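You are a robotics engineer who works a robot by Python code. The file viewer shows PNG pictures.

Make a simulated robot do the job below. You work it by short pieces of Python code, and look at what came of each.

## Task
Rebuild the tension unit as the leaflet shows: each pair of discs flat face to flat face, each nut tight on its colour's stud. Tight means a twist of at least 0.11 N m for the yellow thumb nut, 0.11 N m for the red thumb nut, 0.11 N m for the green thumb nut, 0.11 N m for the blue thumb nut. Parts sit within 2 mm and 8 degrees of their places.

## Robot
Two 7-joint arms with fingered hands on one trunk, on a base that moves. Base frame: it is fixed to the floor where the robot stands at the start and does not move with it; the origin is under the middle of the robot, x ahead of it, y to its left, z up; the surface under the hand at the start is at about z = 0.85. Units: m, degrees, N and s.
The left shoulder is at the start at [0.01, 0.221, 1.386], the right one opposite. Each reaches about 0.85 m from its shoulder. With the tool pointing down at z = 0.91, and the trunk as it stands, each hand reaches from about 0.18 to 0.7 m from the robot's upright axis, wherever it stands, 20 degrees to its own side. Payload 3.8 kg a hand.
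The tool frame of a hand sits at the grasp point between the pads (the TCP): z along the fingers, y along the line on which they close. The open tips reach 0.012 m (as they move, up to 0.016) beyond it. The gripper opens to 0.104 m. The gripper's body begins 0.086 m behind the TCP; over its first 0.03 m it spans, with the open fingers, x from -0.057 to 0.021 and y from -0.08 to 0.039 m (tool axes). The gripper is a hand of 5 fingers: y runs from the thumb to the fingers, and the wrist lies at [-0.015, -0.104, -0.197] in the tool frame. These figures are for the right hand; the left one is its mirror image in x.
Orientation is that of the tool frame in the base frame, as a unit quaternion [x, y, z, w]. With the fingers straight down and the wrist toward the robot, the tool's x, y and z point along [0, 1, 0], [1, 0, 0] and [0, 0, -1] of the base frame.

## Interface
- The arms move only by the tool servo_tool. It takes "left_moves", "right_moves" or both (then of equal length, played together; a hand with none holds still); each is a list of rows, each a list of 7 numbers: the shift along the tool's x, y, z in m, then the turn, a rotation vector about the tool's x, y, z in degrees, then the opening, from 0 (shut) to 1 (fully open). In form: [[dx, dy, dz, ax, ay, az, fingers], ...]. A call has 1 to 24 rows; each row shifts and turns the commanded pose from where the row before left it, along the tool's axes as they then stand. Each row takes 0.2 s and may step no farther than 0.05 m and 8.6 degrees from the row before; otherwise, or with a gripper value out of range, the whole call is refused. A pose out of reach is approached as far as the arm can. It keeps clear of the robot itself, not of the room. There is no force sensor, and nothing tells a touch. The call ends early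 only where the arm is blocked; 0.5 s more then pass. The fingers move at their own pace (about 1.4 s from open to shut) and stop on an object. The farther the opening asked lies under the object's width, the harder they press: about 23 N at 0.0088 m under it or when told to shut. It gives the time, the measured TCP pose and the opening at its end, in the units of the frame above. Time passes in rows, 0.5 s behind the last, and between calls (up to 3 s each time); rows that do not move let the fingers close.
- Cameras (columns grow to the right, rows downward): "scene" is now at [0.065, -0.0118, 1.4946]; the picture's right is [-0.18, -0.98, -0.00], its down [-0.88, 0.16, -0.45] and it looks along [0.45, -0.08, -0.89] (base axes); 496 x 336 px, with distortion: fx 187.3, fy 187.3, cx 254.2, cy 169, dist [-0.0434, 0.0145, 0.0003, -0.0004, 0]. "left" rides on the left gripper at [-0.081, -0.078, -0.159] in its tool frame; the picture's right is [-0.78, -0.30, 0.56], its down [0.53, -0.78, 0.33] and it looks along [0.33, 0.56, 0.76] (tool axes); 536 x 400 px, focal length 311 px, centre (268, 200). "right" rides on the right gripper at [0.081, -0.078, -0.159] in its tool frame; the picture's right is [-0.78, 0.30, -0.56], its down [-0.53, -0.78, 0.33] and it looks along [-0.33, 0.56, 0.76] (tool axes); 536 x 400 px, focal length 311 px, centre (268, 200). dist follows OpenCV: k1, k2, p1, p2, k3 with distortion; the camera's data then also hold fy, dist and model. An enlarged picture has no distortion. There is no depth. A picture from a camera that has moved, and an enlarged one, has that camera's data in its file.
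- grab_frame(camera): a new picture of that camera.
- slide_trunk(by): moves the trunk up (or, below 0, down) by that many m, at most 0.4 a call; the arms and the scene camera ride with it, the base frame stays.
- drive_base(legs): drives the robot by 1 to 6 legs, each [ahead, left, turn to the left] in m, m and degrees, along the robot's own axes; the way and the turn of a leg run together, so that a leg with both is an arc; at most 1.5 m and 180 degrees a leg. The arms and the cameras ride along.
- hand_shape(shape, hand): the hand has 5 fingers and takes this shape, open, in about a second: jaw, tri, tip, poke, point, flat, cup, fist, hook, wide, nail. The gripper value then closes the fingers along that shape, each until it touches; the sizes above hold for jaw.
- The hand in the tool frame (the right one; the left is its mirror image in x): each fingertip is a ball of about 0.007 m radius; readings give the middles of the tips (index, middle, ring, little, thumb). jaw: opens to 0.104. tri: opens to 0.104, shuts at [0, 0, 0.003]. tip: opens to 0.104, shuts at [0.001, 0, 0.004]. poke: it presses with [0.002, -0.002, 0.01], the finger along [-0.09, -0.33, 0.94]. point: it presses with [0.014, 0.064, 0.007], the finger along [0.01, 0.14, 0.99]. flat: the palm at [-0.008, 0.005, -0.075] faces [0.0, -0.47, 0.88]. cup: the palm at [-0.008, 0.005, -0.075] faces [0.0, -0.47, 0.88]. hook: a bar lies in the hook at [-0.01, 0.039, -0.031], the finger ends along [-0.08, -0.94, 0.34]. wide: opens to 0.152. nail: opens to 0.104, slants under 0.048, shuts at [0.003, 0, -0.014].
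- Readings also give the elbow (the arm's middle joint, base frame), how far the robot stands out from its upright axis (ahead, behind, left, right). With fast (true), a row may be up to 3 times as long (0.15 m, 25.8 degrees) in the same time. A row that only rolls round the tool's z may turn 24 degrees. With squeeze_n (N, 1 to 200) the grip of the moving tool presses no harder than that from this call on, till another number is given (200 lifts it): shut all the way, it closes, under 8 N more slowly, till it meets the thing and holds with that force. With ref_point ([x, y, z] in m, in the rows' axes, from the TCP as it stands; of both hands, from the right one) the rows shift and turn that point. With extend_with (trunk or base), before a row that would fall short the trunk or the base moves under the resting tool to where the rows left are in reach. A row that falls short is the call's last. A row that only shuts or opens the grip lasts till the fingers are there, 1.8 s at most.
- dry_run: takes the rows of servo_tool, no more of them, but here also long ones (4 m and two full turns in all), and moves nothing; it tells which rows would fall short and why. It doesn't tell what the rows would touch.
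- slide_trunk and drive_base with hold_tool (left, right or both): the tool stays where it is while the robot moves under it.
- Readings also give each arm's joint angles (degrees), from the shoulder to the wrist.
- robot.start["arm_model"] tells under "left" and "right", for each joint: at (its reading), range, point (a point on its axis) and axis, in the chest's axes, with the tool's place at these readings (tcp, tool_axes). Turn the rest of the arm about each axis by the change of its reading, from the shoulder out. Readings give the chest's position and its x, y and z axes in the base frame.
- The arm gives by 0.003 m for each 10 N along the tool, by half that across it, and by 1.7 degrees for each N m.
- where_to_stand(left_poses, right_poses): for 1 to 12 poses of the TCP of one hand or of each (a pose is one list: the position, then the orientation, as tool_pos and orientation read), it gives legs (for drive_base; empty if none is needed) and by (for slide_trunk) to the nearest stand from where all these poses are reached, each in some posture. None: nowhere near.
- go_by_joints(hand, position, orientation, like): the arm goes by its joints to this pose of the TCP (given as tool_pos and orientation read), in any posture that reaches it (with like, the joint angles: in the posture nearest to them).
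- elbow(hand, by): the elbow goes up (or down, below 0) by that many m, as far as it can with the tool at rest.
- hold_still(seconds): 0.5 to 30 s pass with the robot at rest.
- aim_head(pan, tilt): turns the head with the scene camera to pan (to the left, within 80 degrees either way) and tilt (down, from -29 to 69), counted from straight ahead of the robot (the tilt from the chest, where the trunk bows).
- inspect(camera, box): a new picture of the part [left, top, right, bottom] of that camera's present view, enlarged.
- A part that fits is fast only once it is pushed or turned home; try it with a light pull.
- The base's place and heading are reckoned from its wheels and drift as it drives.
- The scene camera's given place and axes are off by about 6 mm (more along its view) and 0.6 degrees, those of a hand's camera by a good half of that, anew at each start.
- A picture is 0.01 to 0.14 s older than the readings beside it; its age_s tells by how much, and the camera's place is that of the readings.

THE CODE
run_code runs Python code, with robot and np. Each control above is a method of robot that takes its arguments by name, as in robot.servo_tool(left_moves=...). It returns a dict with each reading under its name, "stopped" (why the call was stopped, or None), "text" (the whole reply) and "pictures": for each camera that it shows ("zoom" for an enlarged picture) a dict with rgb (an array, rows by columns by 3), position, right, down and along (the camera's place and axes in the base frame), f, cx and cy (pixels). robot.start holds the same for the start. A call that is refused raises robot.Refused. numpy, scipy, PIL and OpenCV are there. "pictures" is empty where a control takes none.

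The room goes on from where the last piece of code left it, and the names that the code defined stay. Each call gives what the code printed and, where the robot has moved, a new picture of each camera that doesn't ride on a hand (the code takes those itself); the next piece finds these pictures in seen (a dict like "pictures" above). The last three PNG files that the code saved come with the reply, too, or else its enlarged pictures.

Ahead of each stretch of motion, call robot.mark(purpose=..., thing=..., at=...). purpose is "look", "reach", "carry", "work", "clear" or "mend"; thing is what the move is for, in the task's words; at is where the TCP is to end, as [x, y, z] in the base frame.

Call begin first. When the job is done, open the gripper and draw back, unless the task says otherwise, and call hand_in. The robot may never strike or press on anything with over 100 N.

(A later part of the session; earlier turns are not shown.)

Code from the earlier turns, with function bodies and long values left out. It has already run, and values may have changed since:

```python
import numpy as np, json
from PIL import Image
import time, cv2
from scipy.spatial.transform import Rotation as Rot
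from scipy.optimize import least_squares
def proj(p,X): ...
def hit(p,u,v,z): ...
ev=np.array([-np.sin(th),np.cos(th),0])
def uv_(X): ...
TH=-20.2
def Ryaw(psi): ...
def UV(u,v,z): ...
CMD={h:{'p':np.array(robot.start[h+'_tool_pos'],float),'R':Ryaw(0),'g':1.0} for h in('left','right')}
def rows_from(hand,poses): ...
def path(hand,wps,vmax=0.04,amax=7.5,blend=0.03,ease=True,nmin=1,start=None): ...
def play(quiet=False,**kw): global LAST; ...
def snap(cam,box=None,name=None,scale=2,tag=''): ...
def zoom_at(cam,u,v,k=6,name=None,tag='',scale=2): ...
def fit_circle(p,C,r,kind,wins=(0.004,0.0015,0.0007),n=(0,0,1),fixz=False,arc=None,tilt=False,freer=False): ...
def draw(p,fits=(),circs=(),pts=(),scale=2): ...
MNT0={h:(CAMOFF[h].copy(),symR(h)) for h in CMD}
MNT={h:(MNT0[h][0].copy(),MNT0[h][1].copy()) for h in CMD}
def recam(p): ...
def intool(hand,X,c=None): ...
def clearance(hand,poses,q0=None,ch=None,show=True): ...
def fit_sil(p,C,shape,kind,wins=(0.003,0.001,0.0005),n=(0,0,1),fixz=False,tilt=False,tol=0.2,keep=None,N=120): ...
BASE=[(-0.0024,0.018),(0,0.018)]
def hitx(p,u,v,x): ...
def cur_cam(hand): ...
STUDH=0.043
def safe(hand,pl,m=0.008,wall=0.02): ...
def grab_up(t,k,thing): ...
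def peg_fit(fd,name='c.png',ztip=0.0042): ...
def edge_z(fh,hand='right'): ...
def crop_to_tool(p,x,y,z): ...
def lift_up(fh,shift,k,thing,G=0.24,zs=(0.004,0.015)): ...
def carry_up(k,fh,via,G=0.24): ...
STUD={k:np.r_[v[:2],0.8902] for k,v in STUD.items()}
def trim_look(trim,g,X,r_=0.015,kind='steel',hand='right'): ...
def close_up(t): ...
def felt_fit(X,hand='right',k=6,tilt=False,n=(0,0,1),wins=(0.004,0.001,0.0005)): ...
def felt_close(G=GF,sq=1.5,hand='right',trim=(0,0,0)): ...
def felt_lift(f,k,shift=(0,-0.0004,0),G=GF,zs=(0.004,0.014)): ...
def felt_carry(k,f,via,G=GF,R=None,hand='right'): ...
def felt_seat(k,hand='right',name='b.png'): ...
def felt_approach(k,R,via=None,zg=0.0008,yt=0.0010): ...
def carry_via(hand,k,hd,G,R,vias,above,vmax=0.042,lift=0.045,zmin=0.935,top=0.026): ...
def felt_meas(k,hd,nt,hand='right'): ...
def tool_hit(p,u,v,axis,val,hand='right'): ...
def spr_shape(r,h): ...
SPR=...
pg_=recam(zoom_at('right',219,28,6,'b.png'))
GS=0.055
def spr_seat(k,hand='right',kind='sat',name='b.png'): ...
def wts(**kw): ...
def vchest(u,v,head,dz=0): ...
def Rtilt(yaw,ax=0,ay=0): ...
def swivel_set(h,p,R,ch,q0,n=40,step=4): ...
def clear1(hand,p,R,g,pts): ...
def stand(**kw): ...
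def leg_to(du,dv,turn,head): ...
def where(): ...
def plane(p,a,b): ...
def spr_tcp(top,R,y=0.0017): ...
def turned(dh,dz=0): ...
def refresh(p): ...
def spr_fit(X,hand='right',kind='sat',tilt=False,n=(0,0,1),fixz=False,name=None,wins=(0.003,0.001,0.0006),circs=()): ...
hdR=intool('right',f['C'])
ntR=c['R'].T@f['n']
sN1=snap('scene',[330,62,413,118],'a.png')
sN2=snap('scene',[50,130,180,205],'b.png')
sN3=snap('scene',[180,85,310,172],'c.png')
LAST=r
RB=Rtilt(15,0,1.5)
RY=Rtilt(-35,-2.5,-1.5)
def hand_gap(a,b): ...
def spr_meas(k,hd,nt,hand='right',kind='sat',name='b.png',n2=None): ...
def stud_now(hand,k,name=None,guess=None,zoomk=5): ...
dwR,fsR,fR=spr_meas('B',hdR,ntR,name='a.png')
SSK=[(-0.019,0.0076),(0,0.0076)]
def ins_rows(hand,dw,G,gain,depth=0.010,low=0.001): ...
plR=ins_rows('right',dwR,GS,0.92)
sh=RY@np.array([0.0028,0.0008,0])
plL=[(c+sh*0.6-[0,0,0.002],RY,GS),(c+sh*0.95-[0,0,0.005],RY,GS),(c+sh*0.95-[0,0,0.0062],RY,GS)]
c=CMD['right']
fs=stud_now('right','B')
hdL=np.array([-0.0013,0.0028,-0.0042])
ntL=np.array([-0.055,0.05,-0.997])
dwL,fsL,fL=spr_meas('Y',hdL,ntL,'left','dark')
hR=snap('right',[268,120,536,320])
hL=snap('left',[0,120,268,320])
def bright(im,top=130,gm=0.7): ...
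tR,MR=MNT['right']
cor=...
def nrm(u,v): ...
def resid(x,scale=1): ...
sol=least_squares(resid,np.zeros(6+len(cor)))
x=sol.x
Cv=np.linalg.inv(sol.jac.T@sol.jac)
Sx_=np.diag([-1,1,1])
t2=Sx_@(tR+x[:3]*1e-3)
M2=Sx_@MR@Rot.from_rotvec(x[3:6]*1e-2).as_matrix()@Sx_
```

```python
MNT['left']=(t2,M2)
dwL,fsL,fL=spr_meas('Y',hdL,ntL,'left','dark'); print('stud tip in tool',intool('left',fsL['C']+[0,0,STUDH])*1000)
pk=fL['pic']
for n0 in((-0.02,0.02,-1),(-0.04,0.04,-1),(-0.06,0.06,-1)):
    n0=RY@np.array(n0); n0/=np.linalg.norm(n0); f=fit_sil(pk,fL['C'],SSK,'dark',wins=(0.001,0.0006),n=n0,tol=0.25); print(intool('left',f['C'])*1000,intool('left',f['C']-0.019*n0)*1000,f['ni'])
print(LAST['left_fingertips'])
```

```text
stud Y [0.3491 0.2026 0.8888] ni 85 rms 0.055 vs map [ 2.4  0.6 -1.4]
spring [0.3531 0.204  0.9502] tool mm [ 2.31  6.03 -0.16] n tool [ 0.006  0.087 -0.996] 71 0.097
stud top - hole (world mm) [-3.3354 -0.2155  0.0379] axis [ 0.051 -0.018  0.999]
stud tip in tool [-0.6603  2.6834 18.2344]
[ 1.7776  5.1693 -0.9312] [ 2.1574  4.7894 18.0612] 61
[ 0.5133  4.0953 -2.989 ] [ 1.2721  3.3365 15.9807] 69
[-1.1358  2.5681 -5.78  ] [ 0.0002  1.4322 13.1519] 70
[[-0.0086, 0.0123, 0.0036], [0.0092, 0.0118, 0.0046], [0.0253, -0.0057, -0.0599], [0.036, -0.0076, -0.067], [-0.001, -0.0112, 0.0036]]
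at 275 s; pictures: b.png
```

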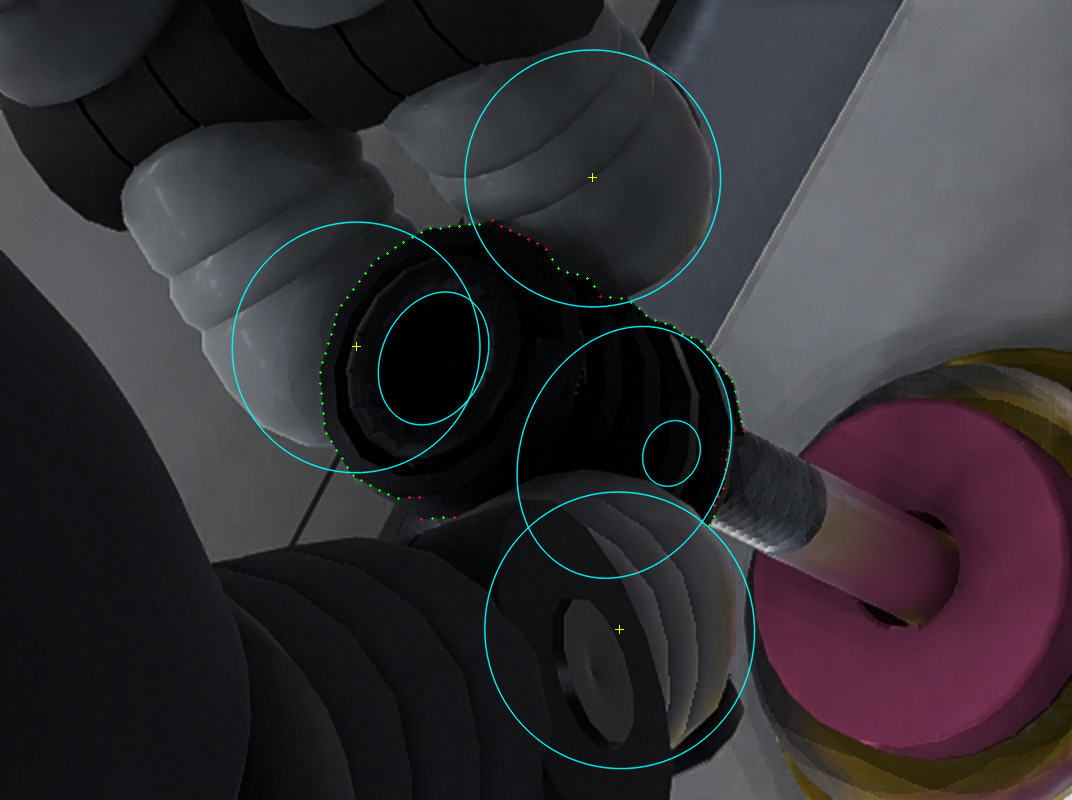

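```python
dwL=RY@np.array([-0.00115,0.0008,0]); dwL[2]=-0.004
plL=ins_rows('left',dwL,GS,0.7)
c=CMD['right']['p']+UV(-0.0005,0,0); e=np.r_[c[:2],STUD['B'][2]+0.0305]
plR=[(c+(e-c)*s,RB,GS) for s in(0.35,0.7,1)]+[(e,RB,0.16),(e,RB,0.26)]
r=play(left=plL,right=plR)
def spr_seat(k,hand='right',name='b.png'):
    q=proj(cur_cam(hand),STUD[k]+[0,0,0.018]); p=recam(zoom_at(hand,*q,4.5))
    fb=fit_sil(p,STUD[k],BASE,'sat'); print('base',uv_(fb['C']),fb['ni'])
    Image.fromarray(draw(p,[fb],circs=[(fb['C']+[0,0,0.0128],0.0077),(fb['C']+[0,0,0.032],0.0077)])).save(name)
spr_seat('B',name='a.png')
c=CMD['left']; fs=stud_now('left','Y'); print('stud tip in tool',intool('left',fs['C']+[0,0,STUDH])*1000)
fL=spr_fit(c['p']+c['R']@hdL,'left','dark',tilt=True,n=c['R']@ntL,name='b.png',wins=(0.0015,0.001,0.0006),circs=[(fs['C']+[0,0,STUDH],0.0019)])
```

```text
left t 276.9 stop None uvz [0.3462 0.2051 0.9374] err mm [-0.7  0.6  0.5] rot [-0.21  0.18  0.08] w 0.0082 elbow [0.0121 0.4954 1.1022] q [-17.4, 12.1, -24.0, 120.6, 1.5, -60.1, 5.7]
right t 276.9 stop None uvz [0.3461 0.0079 0.9212] err mm [1.7 1.3 0.5] rot [ 0.11 -0.26  0.01] w 0.0182 elbow [-0.0445 -0.1789  1.1537] q [0.8, 40.4, -34.5, 112.7, 24.3, -51.6, 16.7]
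base [0.3464 0.0061 0.8894] 67
stud Y [0.3493 0.2032 0.8891] ni 84 rms 0.054 vs map [ 2.6  1.2 -1.1]
stud tip in tool [0.4374 2.5217 4.8517]
spring [0.3479 0.2025 0.9428] tool mm [-1.28  2.23 -5.82] n tool [-0.081  0.007 -0.997] 71 0.105
at 277 s; pictures: scene, a.png, b.png
```

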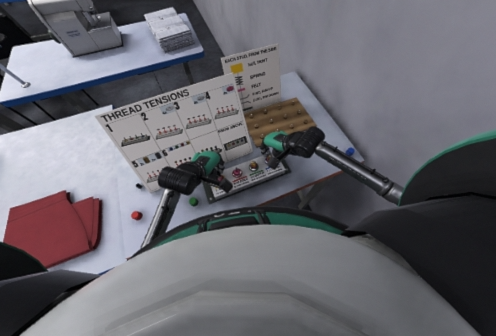

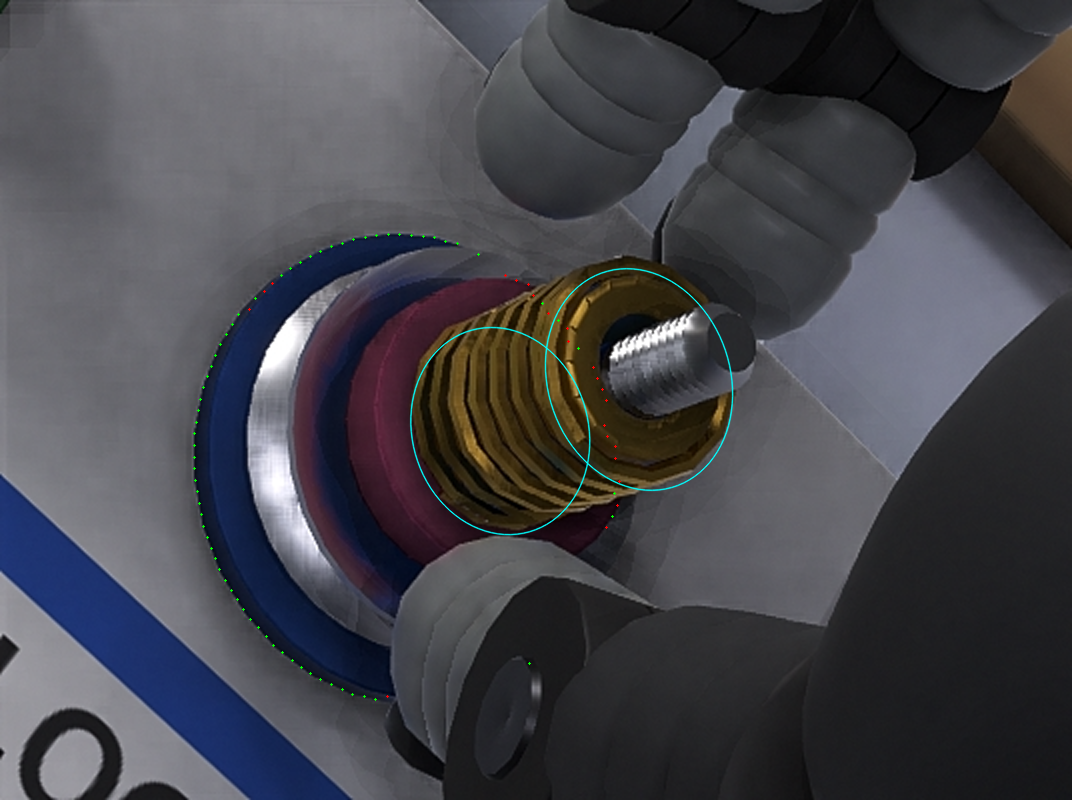

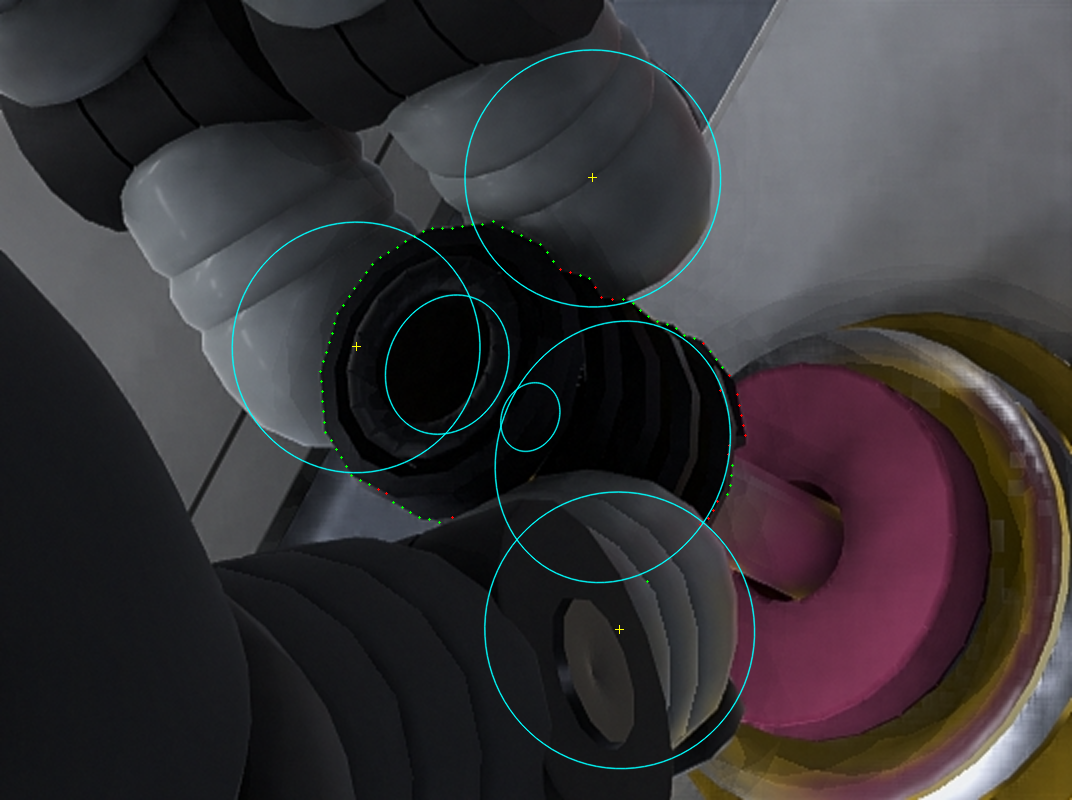

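```python
c=CMD['left']['p']+RY@np.array([0.0003,0,0]); e=np.r_[c[:2],STUD['Y'][2]+0.0295]
r=play(left=[(c+(e-c)*s,RY,GS) for s in(0.35,0.7,1)]+[(e,RY,0.16),(e,RY,0.26)])
spr_seat('Y','left','a.png')
# nut profile from the right camera's picture of the green nut
res=[]
for H_ in(0.021,0.022,0.023,0.024,0.025):
    ft=fit_circle(pg_,hit(pg_,313.5,95.5,0.85+H_),0.0095,'gray',wins=(0.001,0.0004),fixz=True,freer=True)
    C=ft['C']
    fb=fit_circle(pg_,np.r_[C[:2],0.8505],0.0125,'sat',wins=(0.0015,0.0005),fixz=True,freer=True,arc=lambda a:np.ones_like(a,bool))
    print(H_,uv_(C),round(ft['r'],5),ft['ni'],'| bottom',uv_(fb['C']),round(fb['r'],5),fb['ni'])
```

```text
left t 279.4 stop None uvz [0.3454 0.204  0.9202] err mm [-1.7 -0.8  0.5] rot [-0.06  0.11  0.08] w 0.0257 elbow [0.0098 0.4937 1.1037] q [-17.7, 12.2, -24.1, 117.9, 1.5, -57.1, 5.7]
base [0.3493 0.2027 0.8892] 70
Traceback (most recent call last):
  File "code192", line 9, in <module>
    C=ft['C']
      ~~^^^^^
TypeError: 'NoneType' object is not subscriptable
at 279 s; pictures: scene, a.png
```

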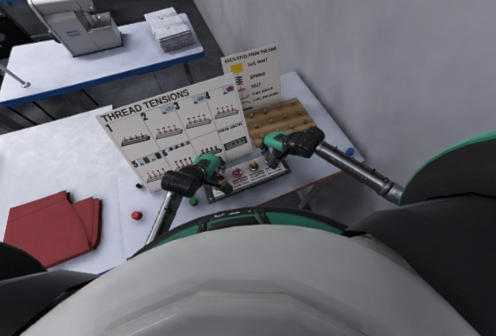

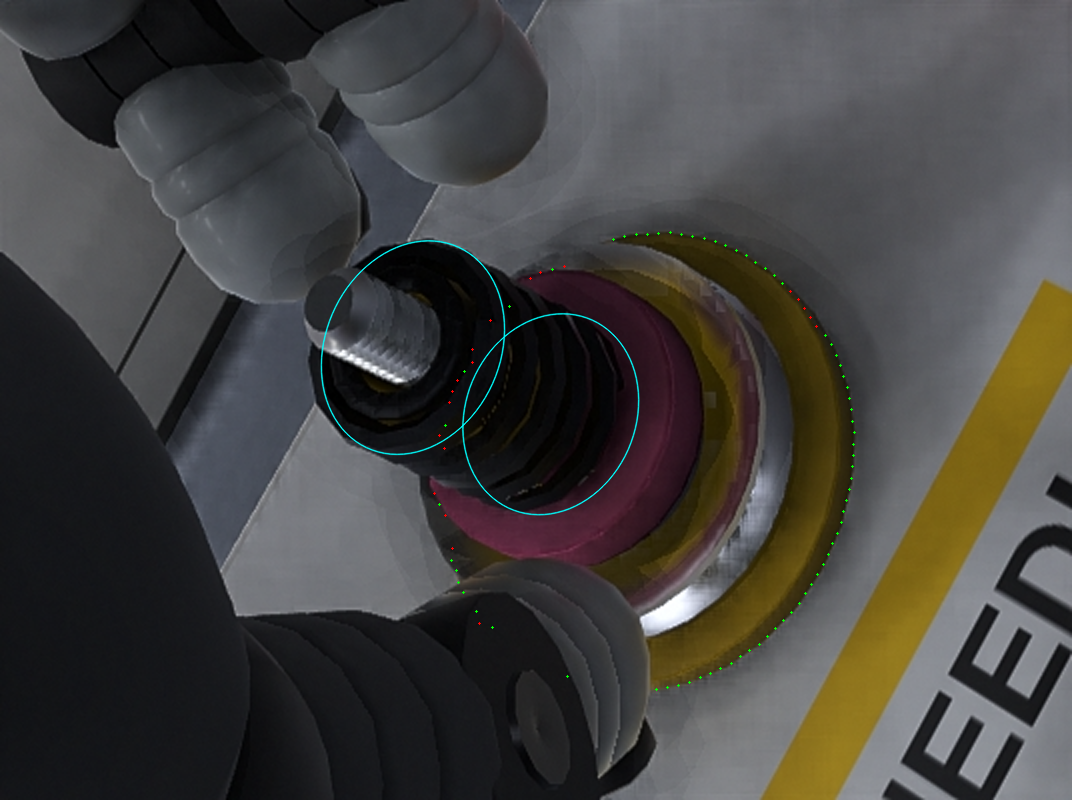

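```python
top=[(490,115),(530,63),(600,72),(690,140),(750,230),(757,285),(700,322),(600,280),(520,195)]
cham=[(450,130),(475,205),(545,290),(620,345),(700,366),(750,350)]
bot=[(311,350),(340,440),(420,525),(500,572),(570,590),(620,574)]
def cfit(pts,z,C=None):
    P=np.array([hit(pg_,u/2,v/2,z) for u,v in pts])[:,:2]
    if C is not None: d=np.linalg.norm(P-C,axis=1); return d.mean(),d.std()
    s=least_squares(lambda x:np.linalg.norm(P-x[:2],axis=1)-x[2],np.r_[P.mean(0),0.01]); return s.x
for H_ in(0.022,0.024,0.026,0.028):
    x=cfit(top,0.85+H_); print(H_,uv_(np.r_[x[:2],0]),round(x[2],4),'bottom r,sd',np.round(cfit(bot,0.85,x[:2]),5),'cham',[np.round(cfit(cham,0.85+H_-d,x[:2]),5) for d in(0.0015,0.002,0.0025)])
print(uv_(hit(pg_,313.5,95.5,0.874)))
```

```text
0.022 [0.3192 0.3208 0.    ] 0.011 bottom r,sd [0.0167 0.0007] cham [array([0.0138, 0.0002]), array([0.0133, 0.0001]), array([0.0128, 0.0003])]
0.024 [0.3171 0.3185 0.    ] 0.0109 bottom r,sd [0.0145 0.0002] cham [array([0.0136, 0.0002]), array([0.0131, 0.0001]), array([0.0127, 0.0003])]
0.026 [0.3151 0.3163 0.    ] 0.0108 bottom r,sd [0.0126 0.001 ] cham [array([0.0134, 0.0002]), array([0.0129, 0.0001]), array([0.0125, 0.0003])]
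0.028 [0.313  0.3141 0.    ] 0.0106 bottom r,sd [0.0111 0.0021] cham [array([0.0132, 0.0002]), array([0.0128, 0.0002]), array([0.0123, 0.0003])]
[0.3171 0.3185 0.874 ]
at 279 s; pictures: none, as the robot has not moved
```

```python
refs=[(sN3,(135,308),STUD['Y']+[0,0,STUDH]),(sN3,(356,233),STUD['R']+[0,0,STUDH]),(sN3,(567,164),STUD['G']+[0,0,STUDH]),(sN3,(765,98),STUD['B']+[0,0,STUDH]),(sN2,(833,331),UV(0.3171,0.3185,0.874)),(sN2,(198,155),UV(0.4582,0.4956,0.8695))]
for p,(u,v),X in refs: print(uv_(X),((uv_(X)-uv_(hit(p,u/2,v/2,X[2])))*1000).round(1))
for nm,p,(u,v) in(('Y',sN1,(257,283)),('B',sN1,(792,420)),('R',sN2,(141,487))): print(nm,uv_(hit(p,u/2,v/2,0.874)))
print('board corner',uv_(hit(sN1,94,20,0.857)),'table edge',uv_(hit(sN1,241,0,0.85)),uv_(hit(sN1,468,276,0.85)))
print('leaflet corner',uv_(hit(sN2,180,125,0.851)))
```

```text
[0.3467 0.202  0.9332] [-2.5  1.   0. ]
[0.3467 0.137  0.9332] [-3.1 -0.8  0. ]
[0.3467 0.072  0.9332] [-3.  -2.7  0. ]
[0.3467 0.007  0.9332] [-3.2 -5.4  0. ]
[0.3171 0.3185 0.874 ] [-2.7  4.9  0. ]
[0.4582 0.4956 0.8695] [ 3.7 11.8  0. ]
Y [ 0.3611 -0.2181  0.874 ]
B [ 0.2799 -0.3136  0.874 ]
R [0.3463 0.5038 0.874 ]
board corner [ 0.4481 -0.2636  0.857 ] table edge [ 0.4374 -0.3544  0.85  ] [ 0.2448 -0.3523  0.85  ]
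leaflet corner [0.4161 0.4539 0.851 ]
at 279 s; pictures: none, as the robot has not moved
```

```python
NUT={'G':UV(0.3171,0.3185,0.874),'Y':UV(0.358,-0.227,0.874),'B':UV(0.277,-0.323,0.874),'R':UV(0.346,0.516,0.874)}
# bring the left pose record onto the map
CMD['left']['p']=CMD['left']['p']+UV(-0.0022,-0.0008,0.0004)
def Rlean(yaw,du=0,dv=0):
    ax=np.cross([0,0,1],UV(du,dv,0)); return Rot.from_rotvec(np.radians(ax)).as_matrix()@Ryaw(yaw+TH)
for yaw in(-10,0,10,20):
    for dv in(4,8):
        R=Rlean(yaw,0,dv); X=spr_tcp(SPR['k1'],R)
        pl=path('left',[(np.r_[CMD['left']['p'][:2],0.968],RY,0.26),(UV(0.385,0.49,0.96),R,0.26),(X+UV(0,0.015,0.05),R,0.26),(X+[0,0,0.021],R,0.25),(X,R,0.21)],vmax=0.042,blend=0.015)
        print(yaw,dv,end=' '); clearance('left',pl)
for yaw in(-20,-35,-50):
    for dv in(0,6,10):
        R=Rlean(yaw,0,dv); X=NUT['B']-[0,0,0.009]-R@np.array([0,0.001,0.0035])
        pl=path('right',[(np.r_[CMD['right']['p'][:2],0.968],RB,0.26),(X+UV(0,0.04,0.075),R,0.38),(X+[0,0,0.025],R,0.38),(X,R,0.35)],vmax=0.042,blend=0.015)
        print(yaw,dv,end=' '); clearance('right',pl)
for sg in(1,-1):
    rows=[[0,0,-0.012,0,0,0,0.3]]+[[0,0,0,0,0,sg*12,0.3]]*20
    print(robot.dry_run(right_moves=rows)['text'][:600])
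```

```text
-10 4 left clear {'wall': (0.545, 0, 26), 'L1': (0.003, 12, 20), 'L2': (0.308, 0, 1), 'ik': 0} q end [-18.  29.   7.  97.  34. -44.  -1.]
-10 8 left clear {'wall': (0.545, 0, 26), 'L1': (0.009, 12, 20), 'L2': (0.308, 0, 1), 'ik': 0} q end [-19.  30.   7.  96.  42. -42.  -4.]
0 4 left clear {'wall': (0.545, 0, 26), 'L1': (0.007, 12, 20), 'L2': (0.308, 0, 1), 'ik': 0} q end [-18.  22.   9.  99.  22. -47.  10.]
0 8 left clear {'wall': (0.545, 0, 26), 'L1': (0.013, 12, 20), 'L2': (0.308, 0, 1), 'ik': 0} q end [-18.  23.  10.  98.  29. -46.   8.]
10 4 left clear {'wall': (0.545, 0, 26), 'L1': (0.011, 12, 20), 'L2': (0.308, 0, 1), 'ik': 0} q end [-17.  16.  11. 101.  10. -51.  20.]
10 8 left clear {'wall': (0.545, 0, 26), 'L1': (0.013, 12, 9), 'L2': (0.308, 0, 1), 'ik': 0} q end [-17.  17.  12. 100.  17. -50.  18.]
20 4 left clear {'wall': (0.545, 0, 26), 'L1': (0.007, 13, 9), 'L2': (0.308, 0, 1), 'ik': 0} q end [-15.  10.  12. 101.  -0. -55.  29.]
20 8 left clear {'wall': (0.545, 0, 26), 'L1': (0.008, 13, 9), 'L2': (0.308, 0, 1), 'ik': 0} q end [-15.  11.  13. 101.   6. -54.  27.]
-20 0 right clear {'wall': (-0.003, 11, 12), 'L1': (0.088, 0, 5), 'L2': (0.274, 0, 1), 'ik': 0.0001} q end [-16.  60. -12.  88.  42. -27.  25.]
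-20 6 right clear {'wall': (0.007, 11, 12), 'L1': (0.088, 0, 5), 'L2': (0.274, 0, 1), 'ik': 0.0001} q end [-18.  56. -10.  91.  26. -30.  32.]
-20 10 right clear {'wall': (0.013, 11, 12), 'L1': (0.088, 0, 5), 'L2': (0.274, 0, 1), 'ik': 0.0001} q end [-19.  54.  -9.  92.  17. -32.  36.]
-35 0 right clear {'wall': (-0.003, 11, 12), 'L1': (0.088, 0, 5), 'L2': (0.274, 0, 1), 'ik': 0.0001} q end [-17.  50.  -5.  91.  23. -39.  43.]
-35 6 right clear {'wall': (0.006, 11, 12), 'L1': (0.088, 0, 5), 'L2': (0.274, 0, 1), 'ik': 0} q end [-18.  48.  -5.  93.  11. -41.  48.]
-35 10 right clear {'wall': (0.013, 11, 12), 'L1': (0.088, 0, 5), 'L2': (0.274, 0, 1), 'ik': 0} q end [-18.  46.  -6.  94.   3. -42.  51.]
-50 0 right clear {'wall': (-0.0, 13, 12), 'L1': (0.087, 0, 5), 'L2': (0.274, 0, 1), 'ik': 0} q end [-15.  43.  -2.  93.  11. -50.  56.]
-50 6 right clear {'wall': (0.009, 12, 12), 'L1': (0.087, 0, 5), 'L2': (0.274, 0, 1), 'ik': 0} q end [-16.  40.  -4.  94.  -0. -51.  60.]
-50 10 right clear {'wall': (0.016, 13, 12), 'L1': (0.088, 0, 5), 'L2': (0.274, 0, 1), 'ik': 0} q end [-16.  39.  -5.  94.  -7. -52.  63.]
right hand would fall short: row 13, 14, 15, 16, 17, 18, 19, 20, 21 (row 13: joint 6, 7 at its end (1 is at the shoulder); short by 0.001 m and 3.0 degrees; another posture of the arm reaches the last pose; with extend_with the robot looks for a place from which the rows are in reach)
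right fingertips at the last pose, as now bent (base frame): [[0.311, -0.098, 0.929], [0.327, -0.09, 0.929], [0.353, -0.11, 0.989], [0.363, -0.107, 0.995], [0.336, -0.132, 0.929]]
right hand would fall short: row 19, 20, 21 (row 19: joint 7 at its end (1 is at the shoulder); short by 0.002 m and 6.0 degrees; another posture of the arm reaches the last pose; with extend_with the robot looks for a place from which the rows are in reach)
right fingertips at the last pose, as now bent (base frame): [[0.323, -0.134, 0.928], [0.308, -0.125, 0.928], [0.311, -0.094, 0.989], [0.302, -0.087, 0.995], [0.339, -0.096, 0.93]]
at 279 s; pictures: scene
```

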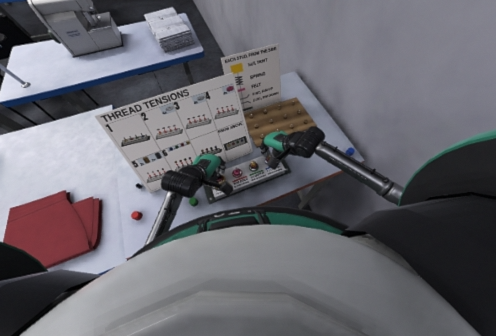

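```python
Rk1=Rlean(7,0,6); Rnb=Rlean(-45,0,10)
def nut_tcp(top,R,depth=0.009,y=0.001): return top-[0,0,depth]-R@np.array([0,y,0.0035])
Xk=spr_tcp(SPR['k1'],Rk1); Xn=nut_tcp(NUT['B'],Rnb)
robot.mark(purpose='reach',thing='black spring',at=Xk.tolist())
plL=path('left',[(np.r_[CMD['left']['p'][:2],0.968],RY,0.26),(UV(0.385,0.49,0.96),Rk1,0.26),(Xk+UV(0,0.012,0.05),Rk1,0.26),(Xk+UV(0,0.002,0.022),Rk1,0.25)],vmax=0.042,blend=0.015)
plR=path('right',[(np.r_[CMD['right']['p'][:2],0.968],RB,0.3),(Xn+UV(0.005,0.05,0.08),Rnb,0.37),(Xn+UV(0,0.012,0.032),Rnb,0.37)],vmax=0.042,blend=0.015,nmin=len(plL))
safe('left',plL); safe('right',plR); print(len(plL),len(plR))
t=robot.dry_run(left_moves=rows_from('left',plL+[plL[-1]]*(len(plR)-len(plL))),right_moves=rows_from('right',plR))['text']; print(t); assert 'every row' in t
r=play(left=plL,right=plR)
pl_=recam(snap('left',None,'a.png')); pr_=recam(snap('right',None,'b.png'))
f=spr_fit(SPR['k1'],'left','dark',fixz=True,name='c.png',wins=(0.004,0.002,0.0008))
```

```text
left clear {'wall': (0.545, 0, 26), 'L1': (0.015, 12, 20), 'L2': (0.308, 0, 1), 'ik': 0} q end [-18.  19.  12. 104.  18. -53.  16.]
right clear {'wall': (0.026, 12, 12), 'L1': (0.086, 0, 5), 'L2': (0.273, 0, 1), 'ik': 0} q end [-20.  43.  -3. 102.  -2. -54.  59.]
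13 13
every row is in reach
left fingertips at the last pose, as now bent (base frame): [[0.621, 0.296, 0.885], [0.625, 0.314, 0.883], [0.603, 0.342, 0.941], [0.605, 0.354, 0.947], [0.581, 0.315, 0.885]]
right fingertips at the last pose, as now bent (base frame): [[0.17, -0.401, 0.898], [0.154, -0.409, 0.9], [0.131, -0.38, 0.957], [0.121, -0.383, 0.965], [0.144, -0.367, 0.895]]
left t 282.6 stop None uvz [0.457  0.4997 0.8876] err mm [ 0.5  1.9 -0.4] rot [-0.16  0.06 -0.05] w 0.0245 elbow [0.0264 0.5447 1.1148] q [-18.1, 19.4, 12.2, 103.6, 18.5, -52.3, 16.0]
right t 282.6 stop None uvz [ 0.2769 -0.308   0.8986] err mm [ 0.6  1.7 -1.7] rot [-0.03 -0.11  0.13] w 0.0365 elbow [-0.1233 -0.1793  1.173 ] q [-20.0, 42.5, -2.2, 102.4, -2.3, -53.9, 58.3]
spring [0.4587 0.4986 0.8695] tool mm [ 2.45  2.51 18.32] n tool [-0.104 -0.013 -0.995] 20 0.167
at 283 s; pictures: scene, a.png, b.png, c.png
```

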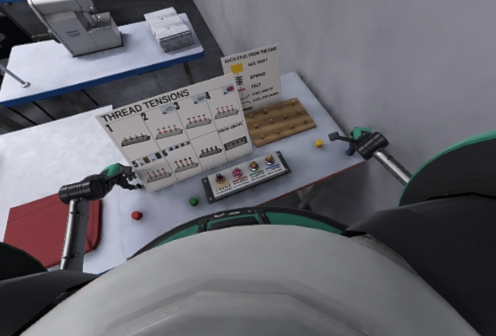

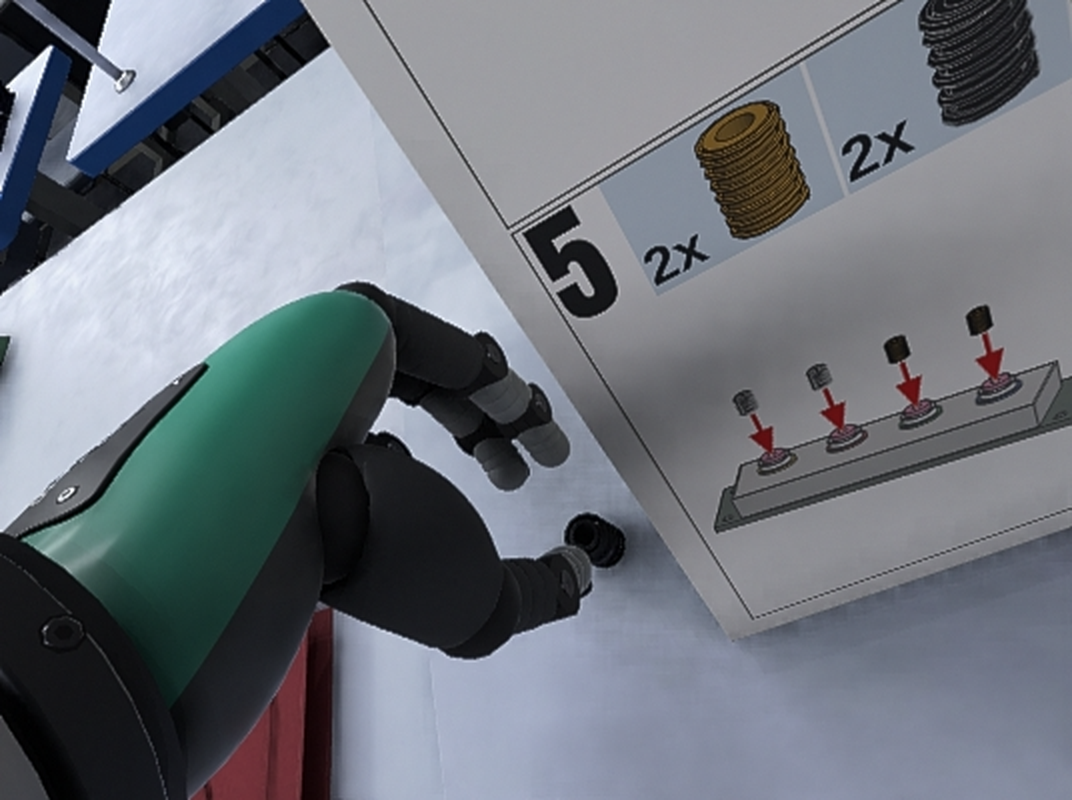

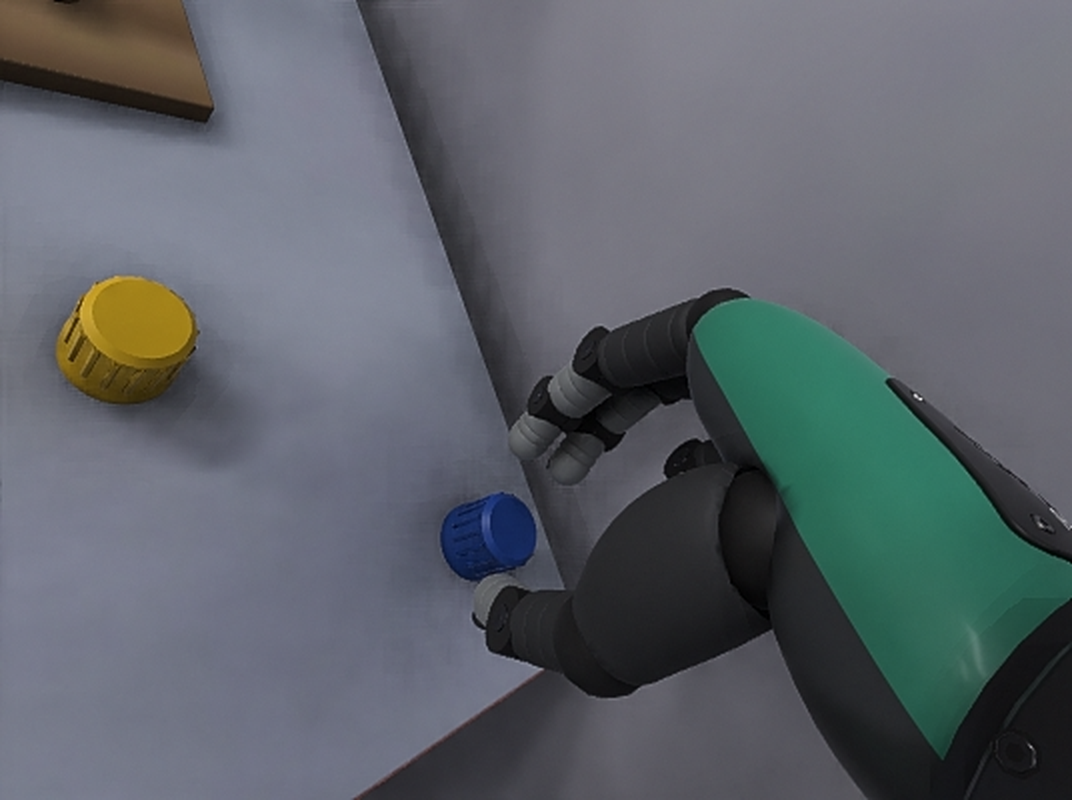

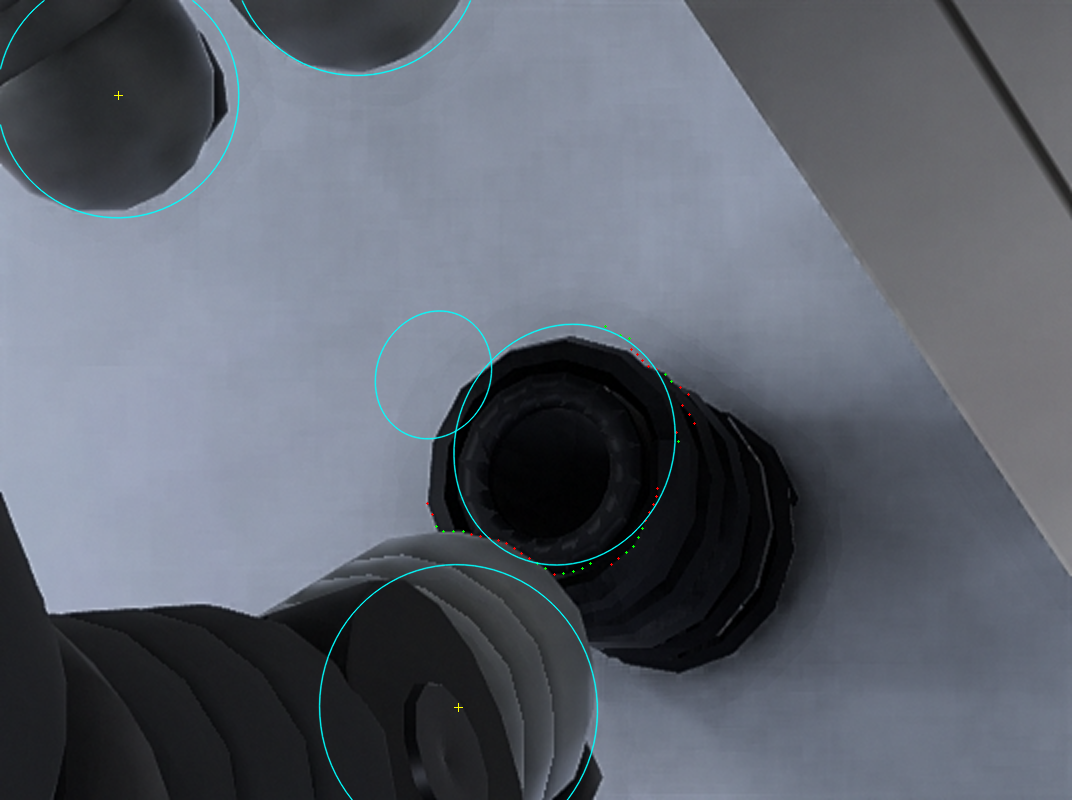

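```python
pk=f['pic']; X=hit(pk,275.5,236,0.870); print(uv_(X))
f=spr_fit(X-[0,0,0.001],'left','dark',fixz=True,name='a.png',wins=(0.0015,0.001,0.0006)); SPR['k1']=f['C'].copy()
n,o=plane(pl_,(150,0),(366,319)); print('corner',uv_(hit(pl_,366,319.5,0.851)))
for z in(0.86,0.9,0.95,1.0):
    A=UV(0.42+(z-0.85)*0.559,0,z); print(z,'edge v',round((o-A)@n/(np.r_[ev[:2],0]@n),4))
NS=[(-0.024,0.0143),(-0.0225,0.0144),(-0.003,0.0135),(-0.002,0.013),(0,0.011)]
def nut_fit(X,hand='right',n=(0,0,1),tilt=False,fixz=False,name=None,k=5,wins=(0.003,0.001,0.0005),circs=(),p=None):
    n=np.array(n,float)
    if p is None: q=proj(cur_cam(hand),X-0.008*n); p=recam(zoom_at(hand,*q,k))
    f=fit_sil(p,X,NS,'sat',wins=wins,tilt=tilt,n=n,fixz=fixz,tol=0.25)
    ft=fit_circle(p,f['C'],0.011,'rgb',wins=(0.0006,0.0003),n=f['n'],tilt=tilt,fixz=fixz); c=p['cmd'][hand]
    for nm,g in(('sil',f),('top',ft)):
        if g is not None: print(nm,uv_(g['C']),'tool mm',(intool(hand,g['C'],c)*1000).round(2),'n tool',(c['R'].T@g['n']).round(3),g['ni'],round(g['rms'],3))
    if name: Image.fromarray(draw(p,[f,ft],circs=[(f['C']-0.024*f['n'],0.0143,f['n'])]+list(circs))).save(name)
    return f,ft
fb,ftb=nut_fit(hit(pr_,256,264,0.874),fixz=True,name='b.png'); nut_fit(fb['C'])
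fy,fty=nut_fit(hit(pr_,71,159,0.874),fixz=True,name='c.png',k=4.5); nut_fit(fy['C'],k=4.5)
print('table edge',uv_(hit(pr_,179,0,0.85)),uv_(hit(pr_,283,294,0.85)),'board corner',uv_(hit(pr_,107,54,0.857)))
```

```text
[0.4507 0.4928 0.87  ]
spring [0.451  0.4931 0.869 ] tool mm [-1.97 -5.75 19.39] n tool [-0.104 -0.013 -0.995] 82 0.128
corner [0.4102 0.4613 0.851 ]
0.86 edge v 0.4644
0.9 edge v 0.4652
0.95 edge v 0.4662
1.0 edge v 0.4672
sil [ 0.2749 -0.3254  0.874 ] tool mm [-8.74  6.7  28.65] n tool [-0.123  0.123 -0.985] 78 0.112
top [ 0.2747 -0.3259  0.874 ] tool mm [-9.17  6.96 28.74] n tool [-0.123  0.123 -0.985] 118 0.097
sil [ 0.2748 -0.3239  0.876 ] tool mm [-7.95  5.84 26.45] n tool [-0.123  0.123 -0.985] 100 0.093
top [ 0.2747 -0.3247  0.8753] tool mm [-8.45  6.25 27.22] n tool [-0.123  0.123 -0.985] 116 0.029
sil [ 0.3581 -0.2262  0.874 ] tool mm [119.17  -3.52  11.43] n tool [-0.123  0.123 -0.985] 73 0.121
top [ 0.3583 -0.2266  0.874 ] tool mm [119.13  -3.08  11.49] n tool [-0.123  0.123 -0.985] 119 0.098
sil [ 0.3573 -0.2257  0.8761] tool mm [118.7   -4.19   9.23] n tool [-0.123  0.123 -0.985] 109 0.09
top [ 0.3577 -0.2261  0.8754] tool mm [118.86  -3.73  10.05] n tool [-0.123  0.123 -0.985] 118 0.023
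table edge [ 0.5416 -0.366   0.85  ] [ 0.2427 -0.3659  0.85  ] board corner [ 0.4472 -0.2716  0.857 ]
at 283 s; pictures: a.png, b.png, c.png
```

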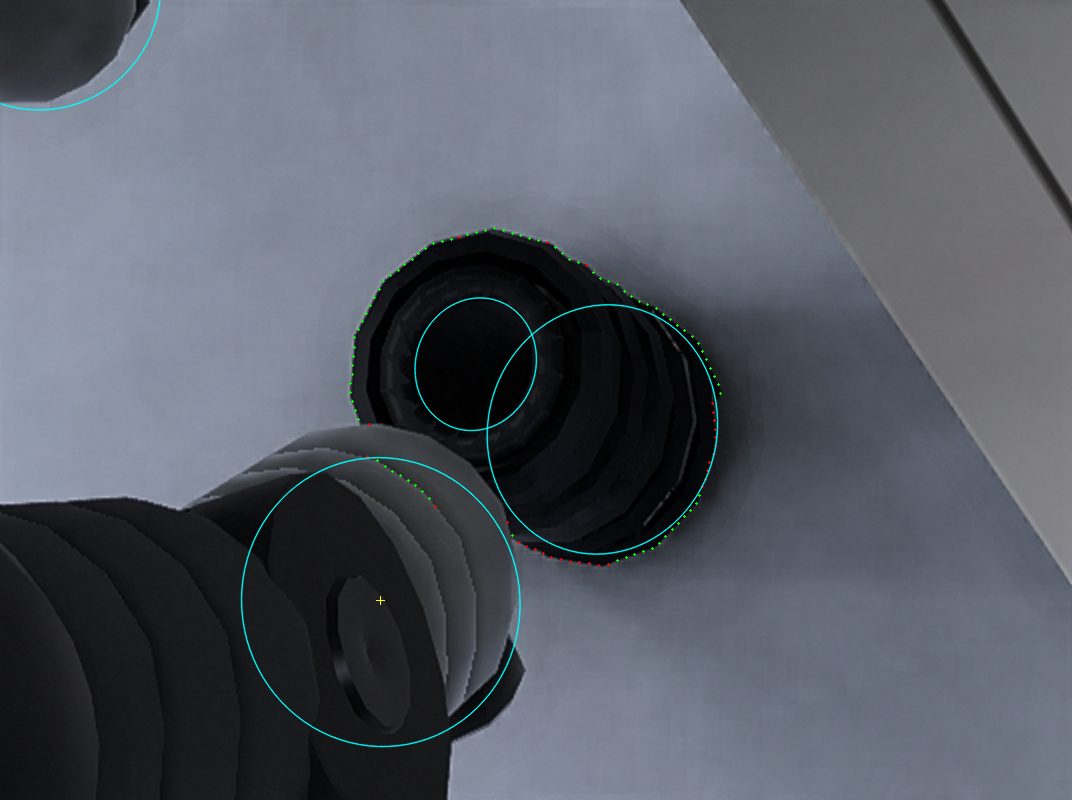

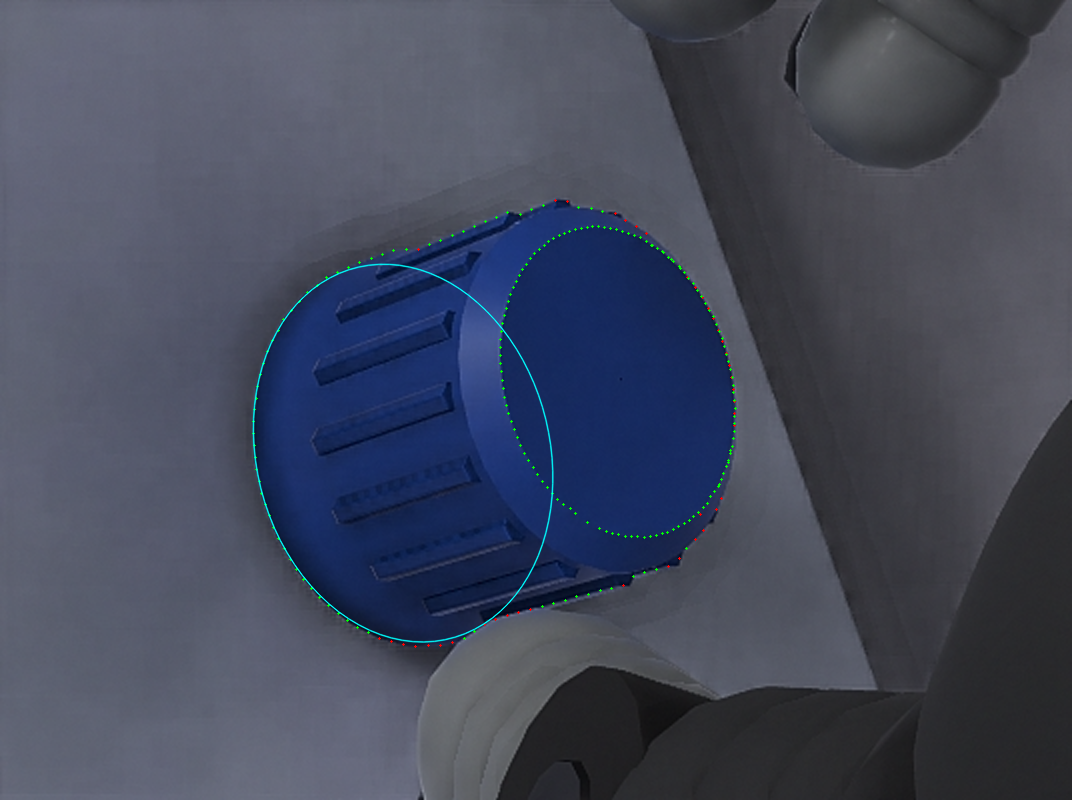

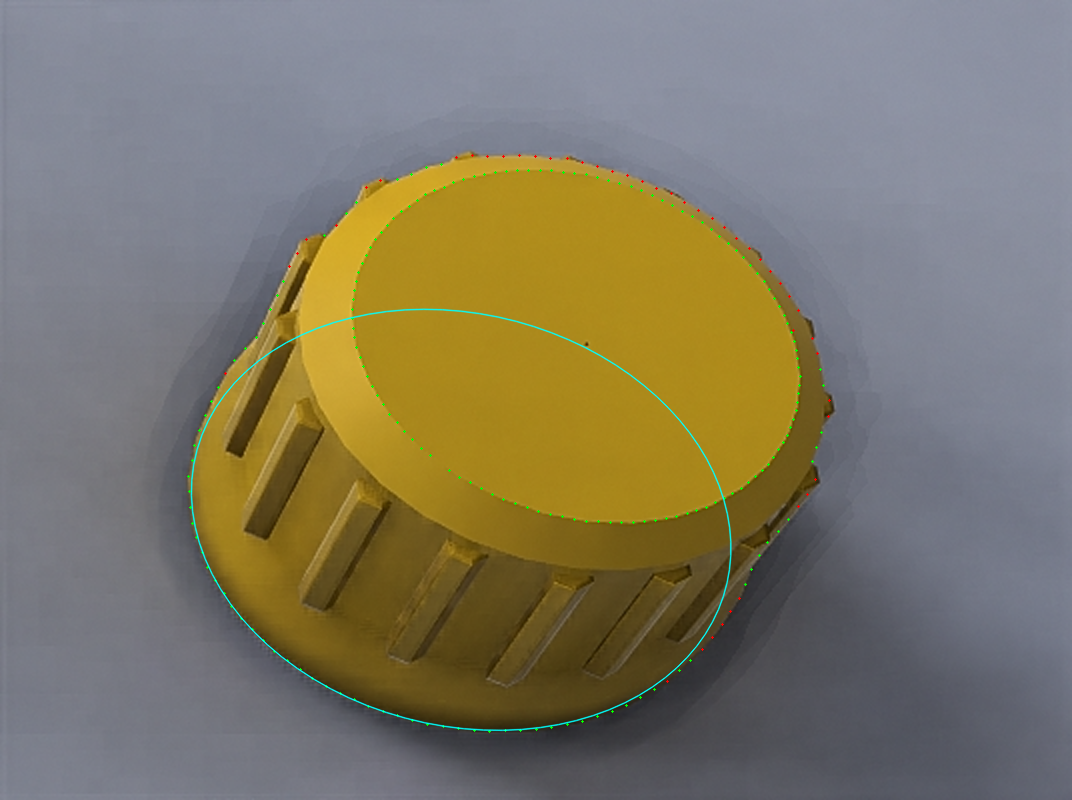

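```python
NUT['B']=np.r_[ftb['C'][:2]*0+UV(0.2747,-0.3249,0)[:2],0.8745]; NUT['Y']=UV(0.3577,-0.2261,0.874)
tpL=spr_tcp(SPR['k1'],Rk1,y=0.002); tpR=nut_tcp(NUT['B'],Rnb); cL=CMD['left']['p']; cR=CMD['right']['p']
plL=[(np.r_[0.3*cL[:2]+0.7*tpL[:2],cL[2]-0.002],Rk1,0.25),(np.r_[tpL[:2],cL[2]-0.006],Rk1,0.25),(tpL+[0,0,0.008],Rk1,0.23),(tpL+[0,0,0.002],Rk1,0.22),(tpL,Rk1,0.21)]
plR=[(np.r_[0.4*cR[:2]+0.6*tpR[:2],cR[2]-0.004],Rnb,0.37),(np.r_[tpR[:2],cR[2]-0.011],Rnb,0.37),(tpR+[0,0,0.01],Rnb,0.36),(tpR+[0,0,0.003],Rnb,0.35),(tpR,Rnb,0.34)]
clearance('right',plR)
r=play(left=plL,right=plR); print(r['left_fingertips'],r['right_fingertips'])
fL=spr_fit(SPR['k1'],'left','dark',fixz=True,name='a.png',wins=(0.002,0.001,0.0006))
fR,ftR=nut_fit(NUT['B'],name='b.png',k=4.5)
```

```text
right clear {'wall': (0.013, 4, 12), 'L1': (0.273, 4, 26), 'L2': (0.352, 4, 6), 'ik': 0.0002} q end [-17.  41.  -4.  95.  -4. -48.  58.]
left t 284.1 stop None uvz [0.4508 0.4956 0.8649] err mm [ 1.7  2.4 -0.6] rot [-0.16  0.06 -0.21] w 0.0209 elbow [0.0205 0.5403 1.1136] q [-18.5, 18.2, 11.2, 100.9, 17.3, -48.8, 15.8]
right t 284.1 stop None uvz [ 0.2761 -0.3228  0.8686] err mm [ 2.1  0.8 -0.2] rot [-0.01 -0.22  0.14] w 0.0352 elbow [-0.1155 -0.1746  1.1642] q [-17.5, 40.6, -3.8, 95.0, -4.0, -48.5, 58.2]
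[[-0.0094, 0.0177, 0.0034], [0.0099, 0.0179, 0.0038], [0.0249, -0.0074, -0.0556], [0.0358, -0.0079, -0.062], [0.0004, -0.0194, 0.004]] [[0.0087, 0.0247, 0.0038], [-0.0091, 0.0255, 0.0037], [-0.0252, -0.0068, -0.0564], [-0.0359, -0.0084, -0.0623], [-0.0002, -0.0263, 0.0034]]
spring [0.45   0.4923 0.869 ] tool mm [-1.36  0.76 -3.38] n tool [-0.104 -0.013 -0.995] 70 0.131
sil [ 0.2737 -0.3239  0.8752] tool mm [-1.18  0.74 -6.21] n tool [-0.123  0.123 -0.985] 91 0.09
top [ 0.2736 -0.3247  0.8745] tool mm [-1.71  1.18 -5.38] n tool [-0.123  0.123 -0.985] 115 0.044
at 284 s; pictures: scene, a.png, b.png
```

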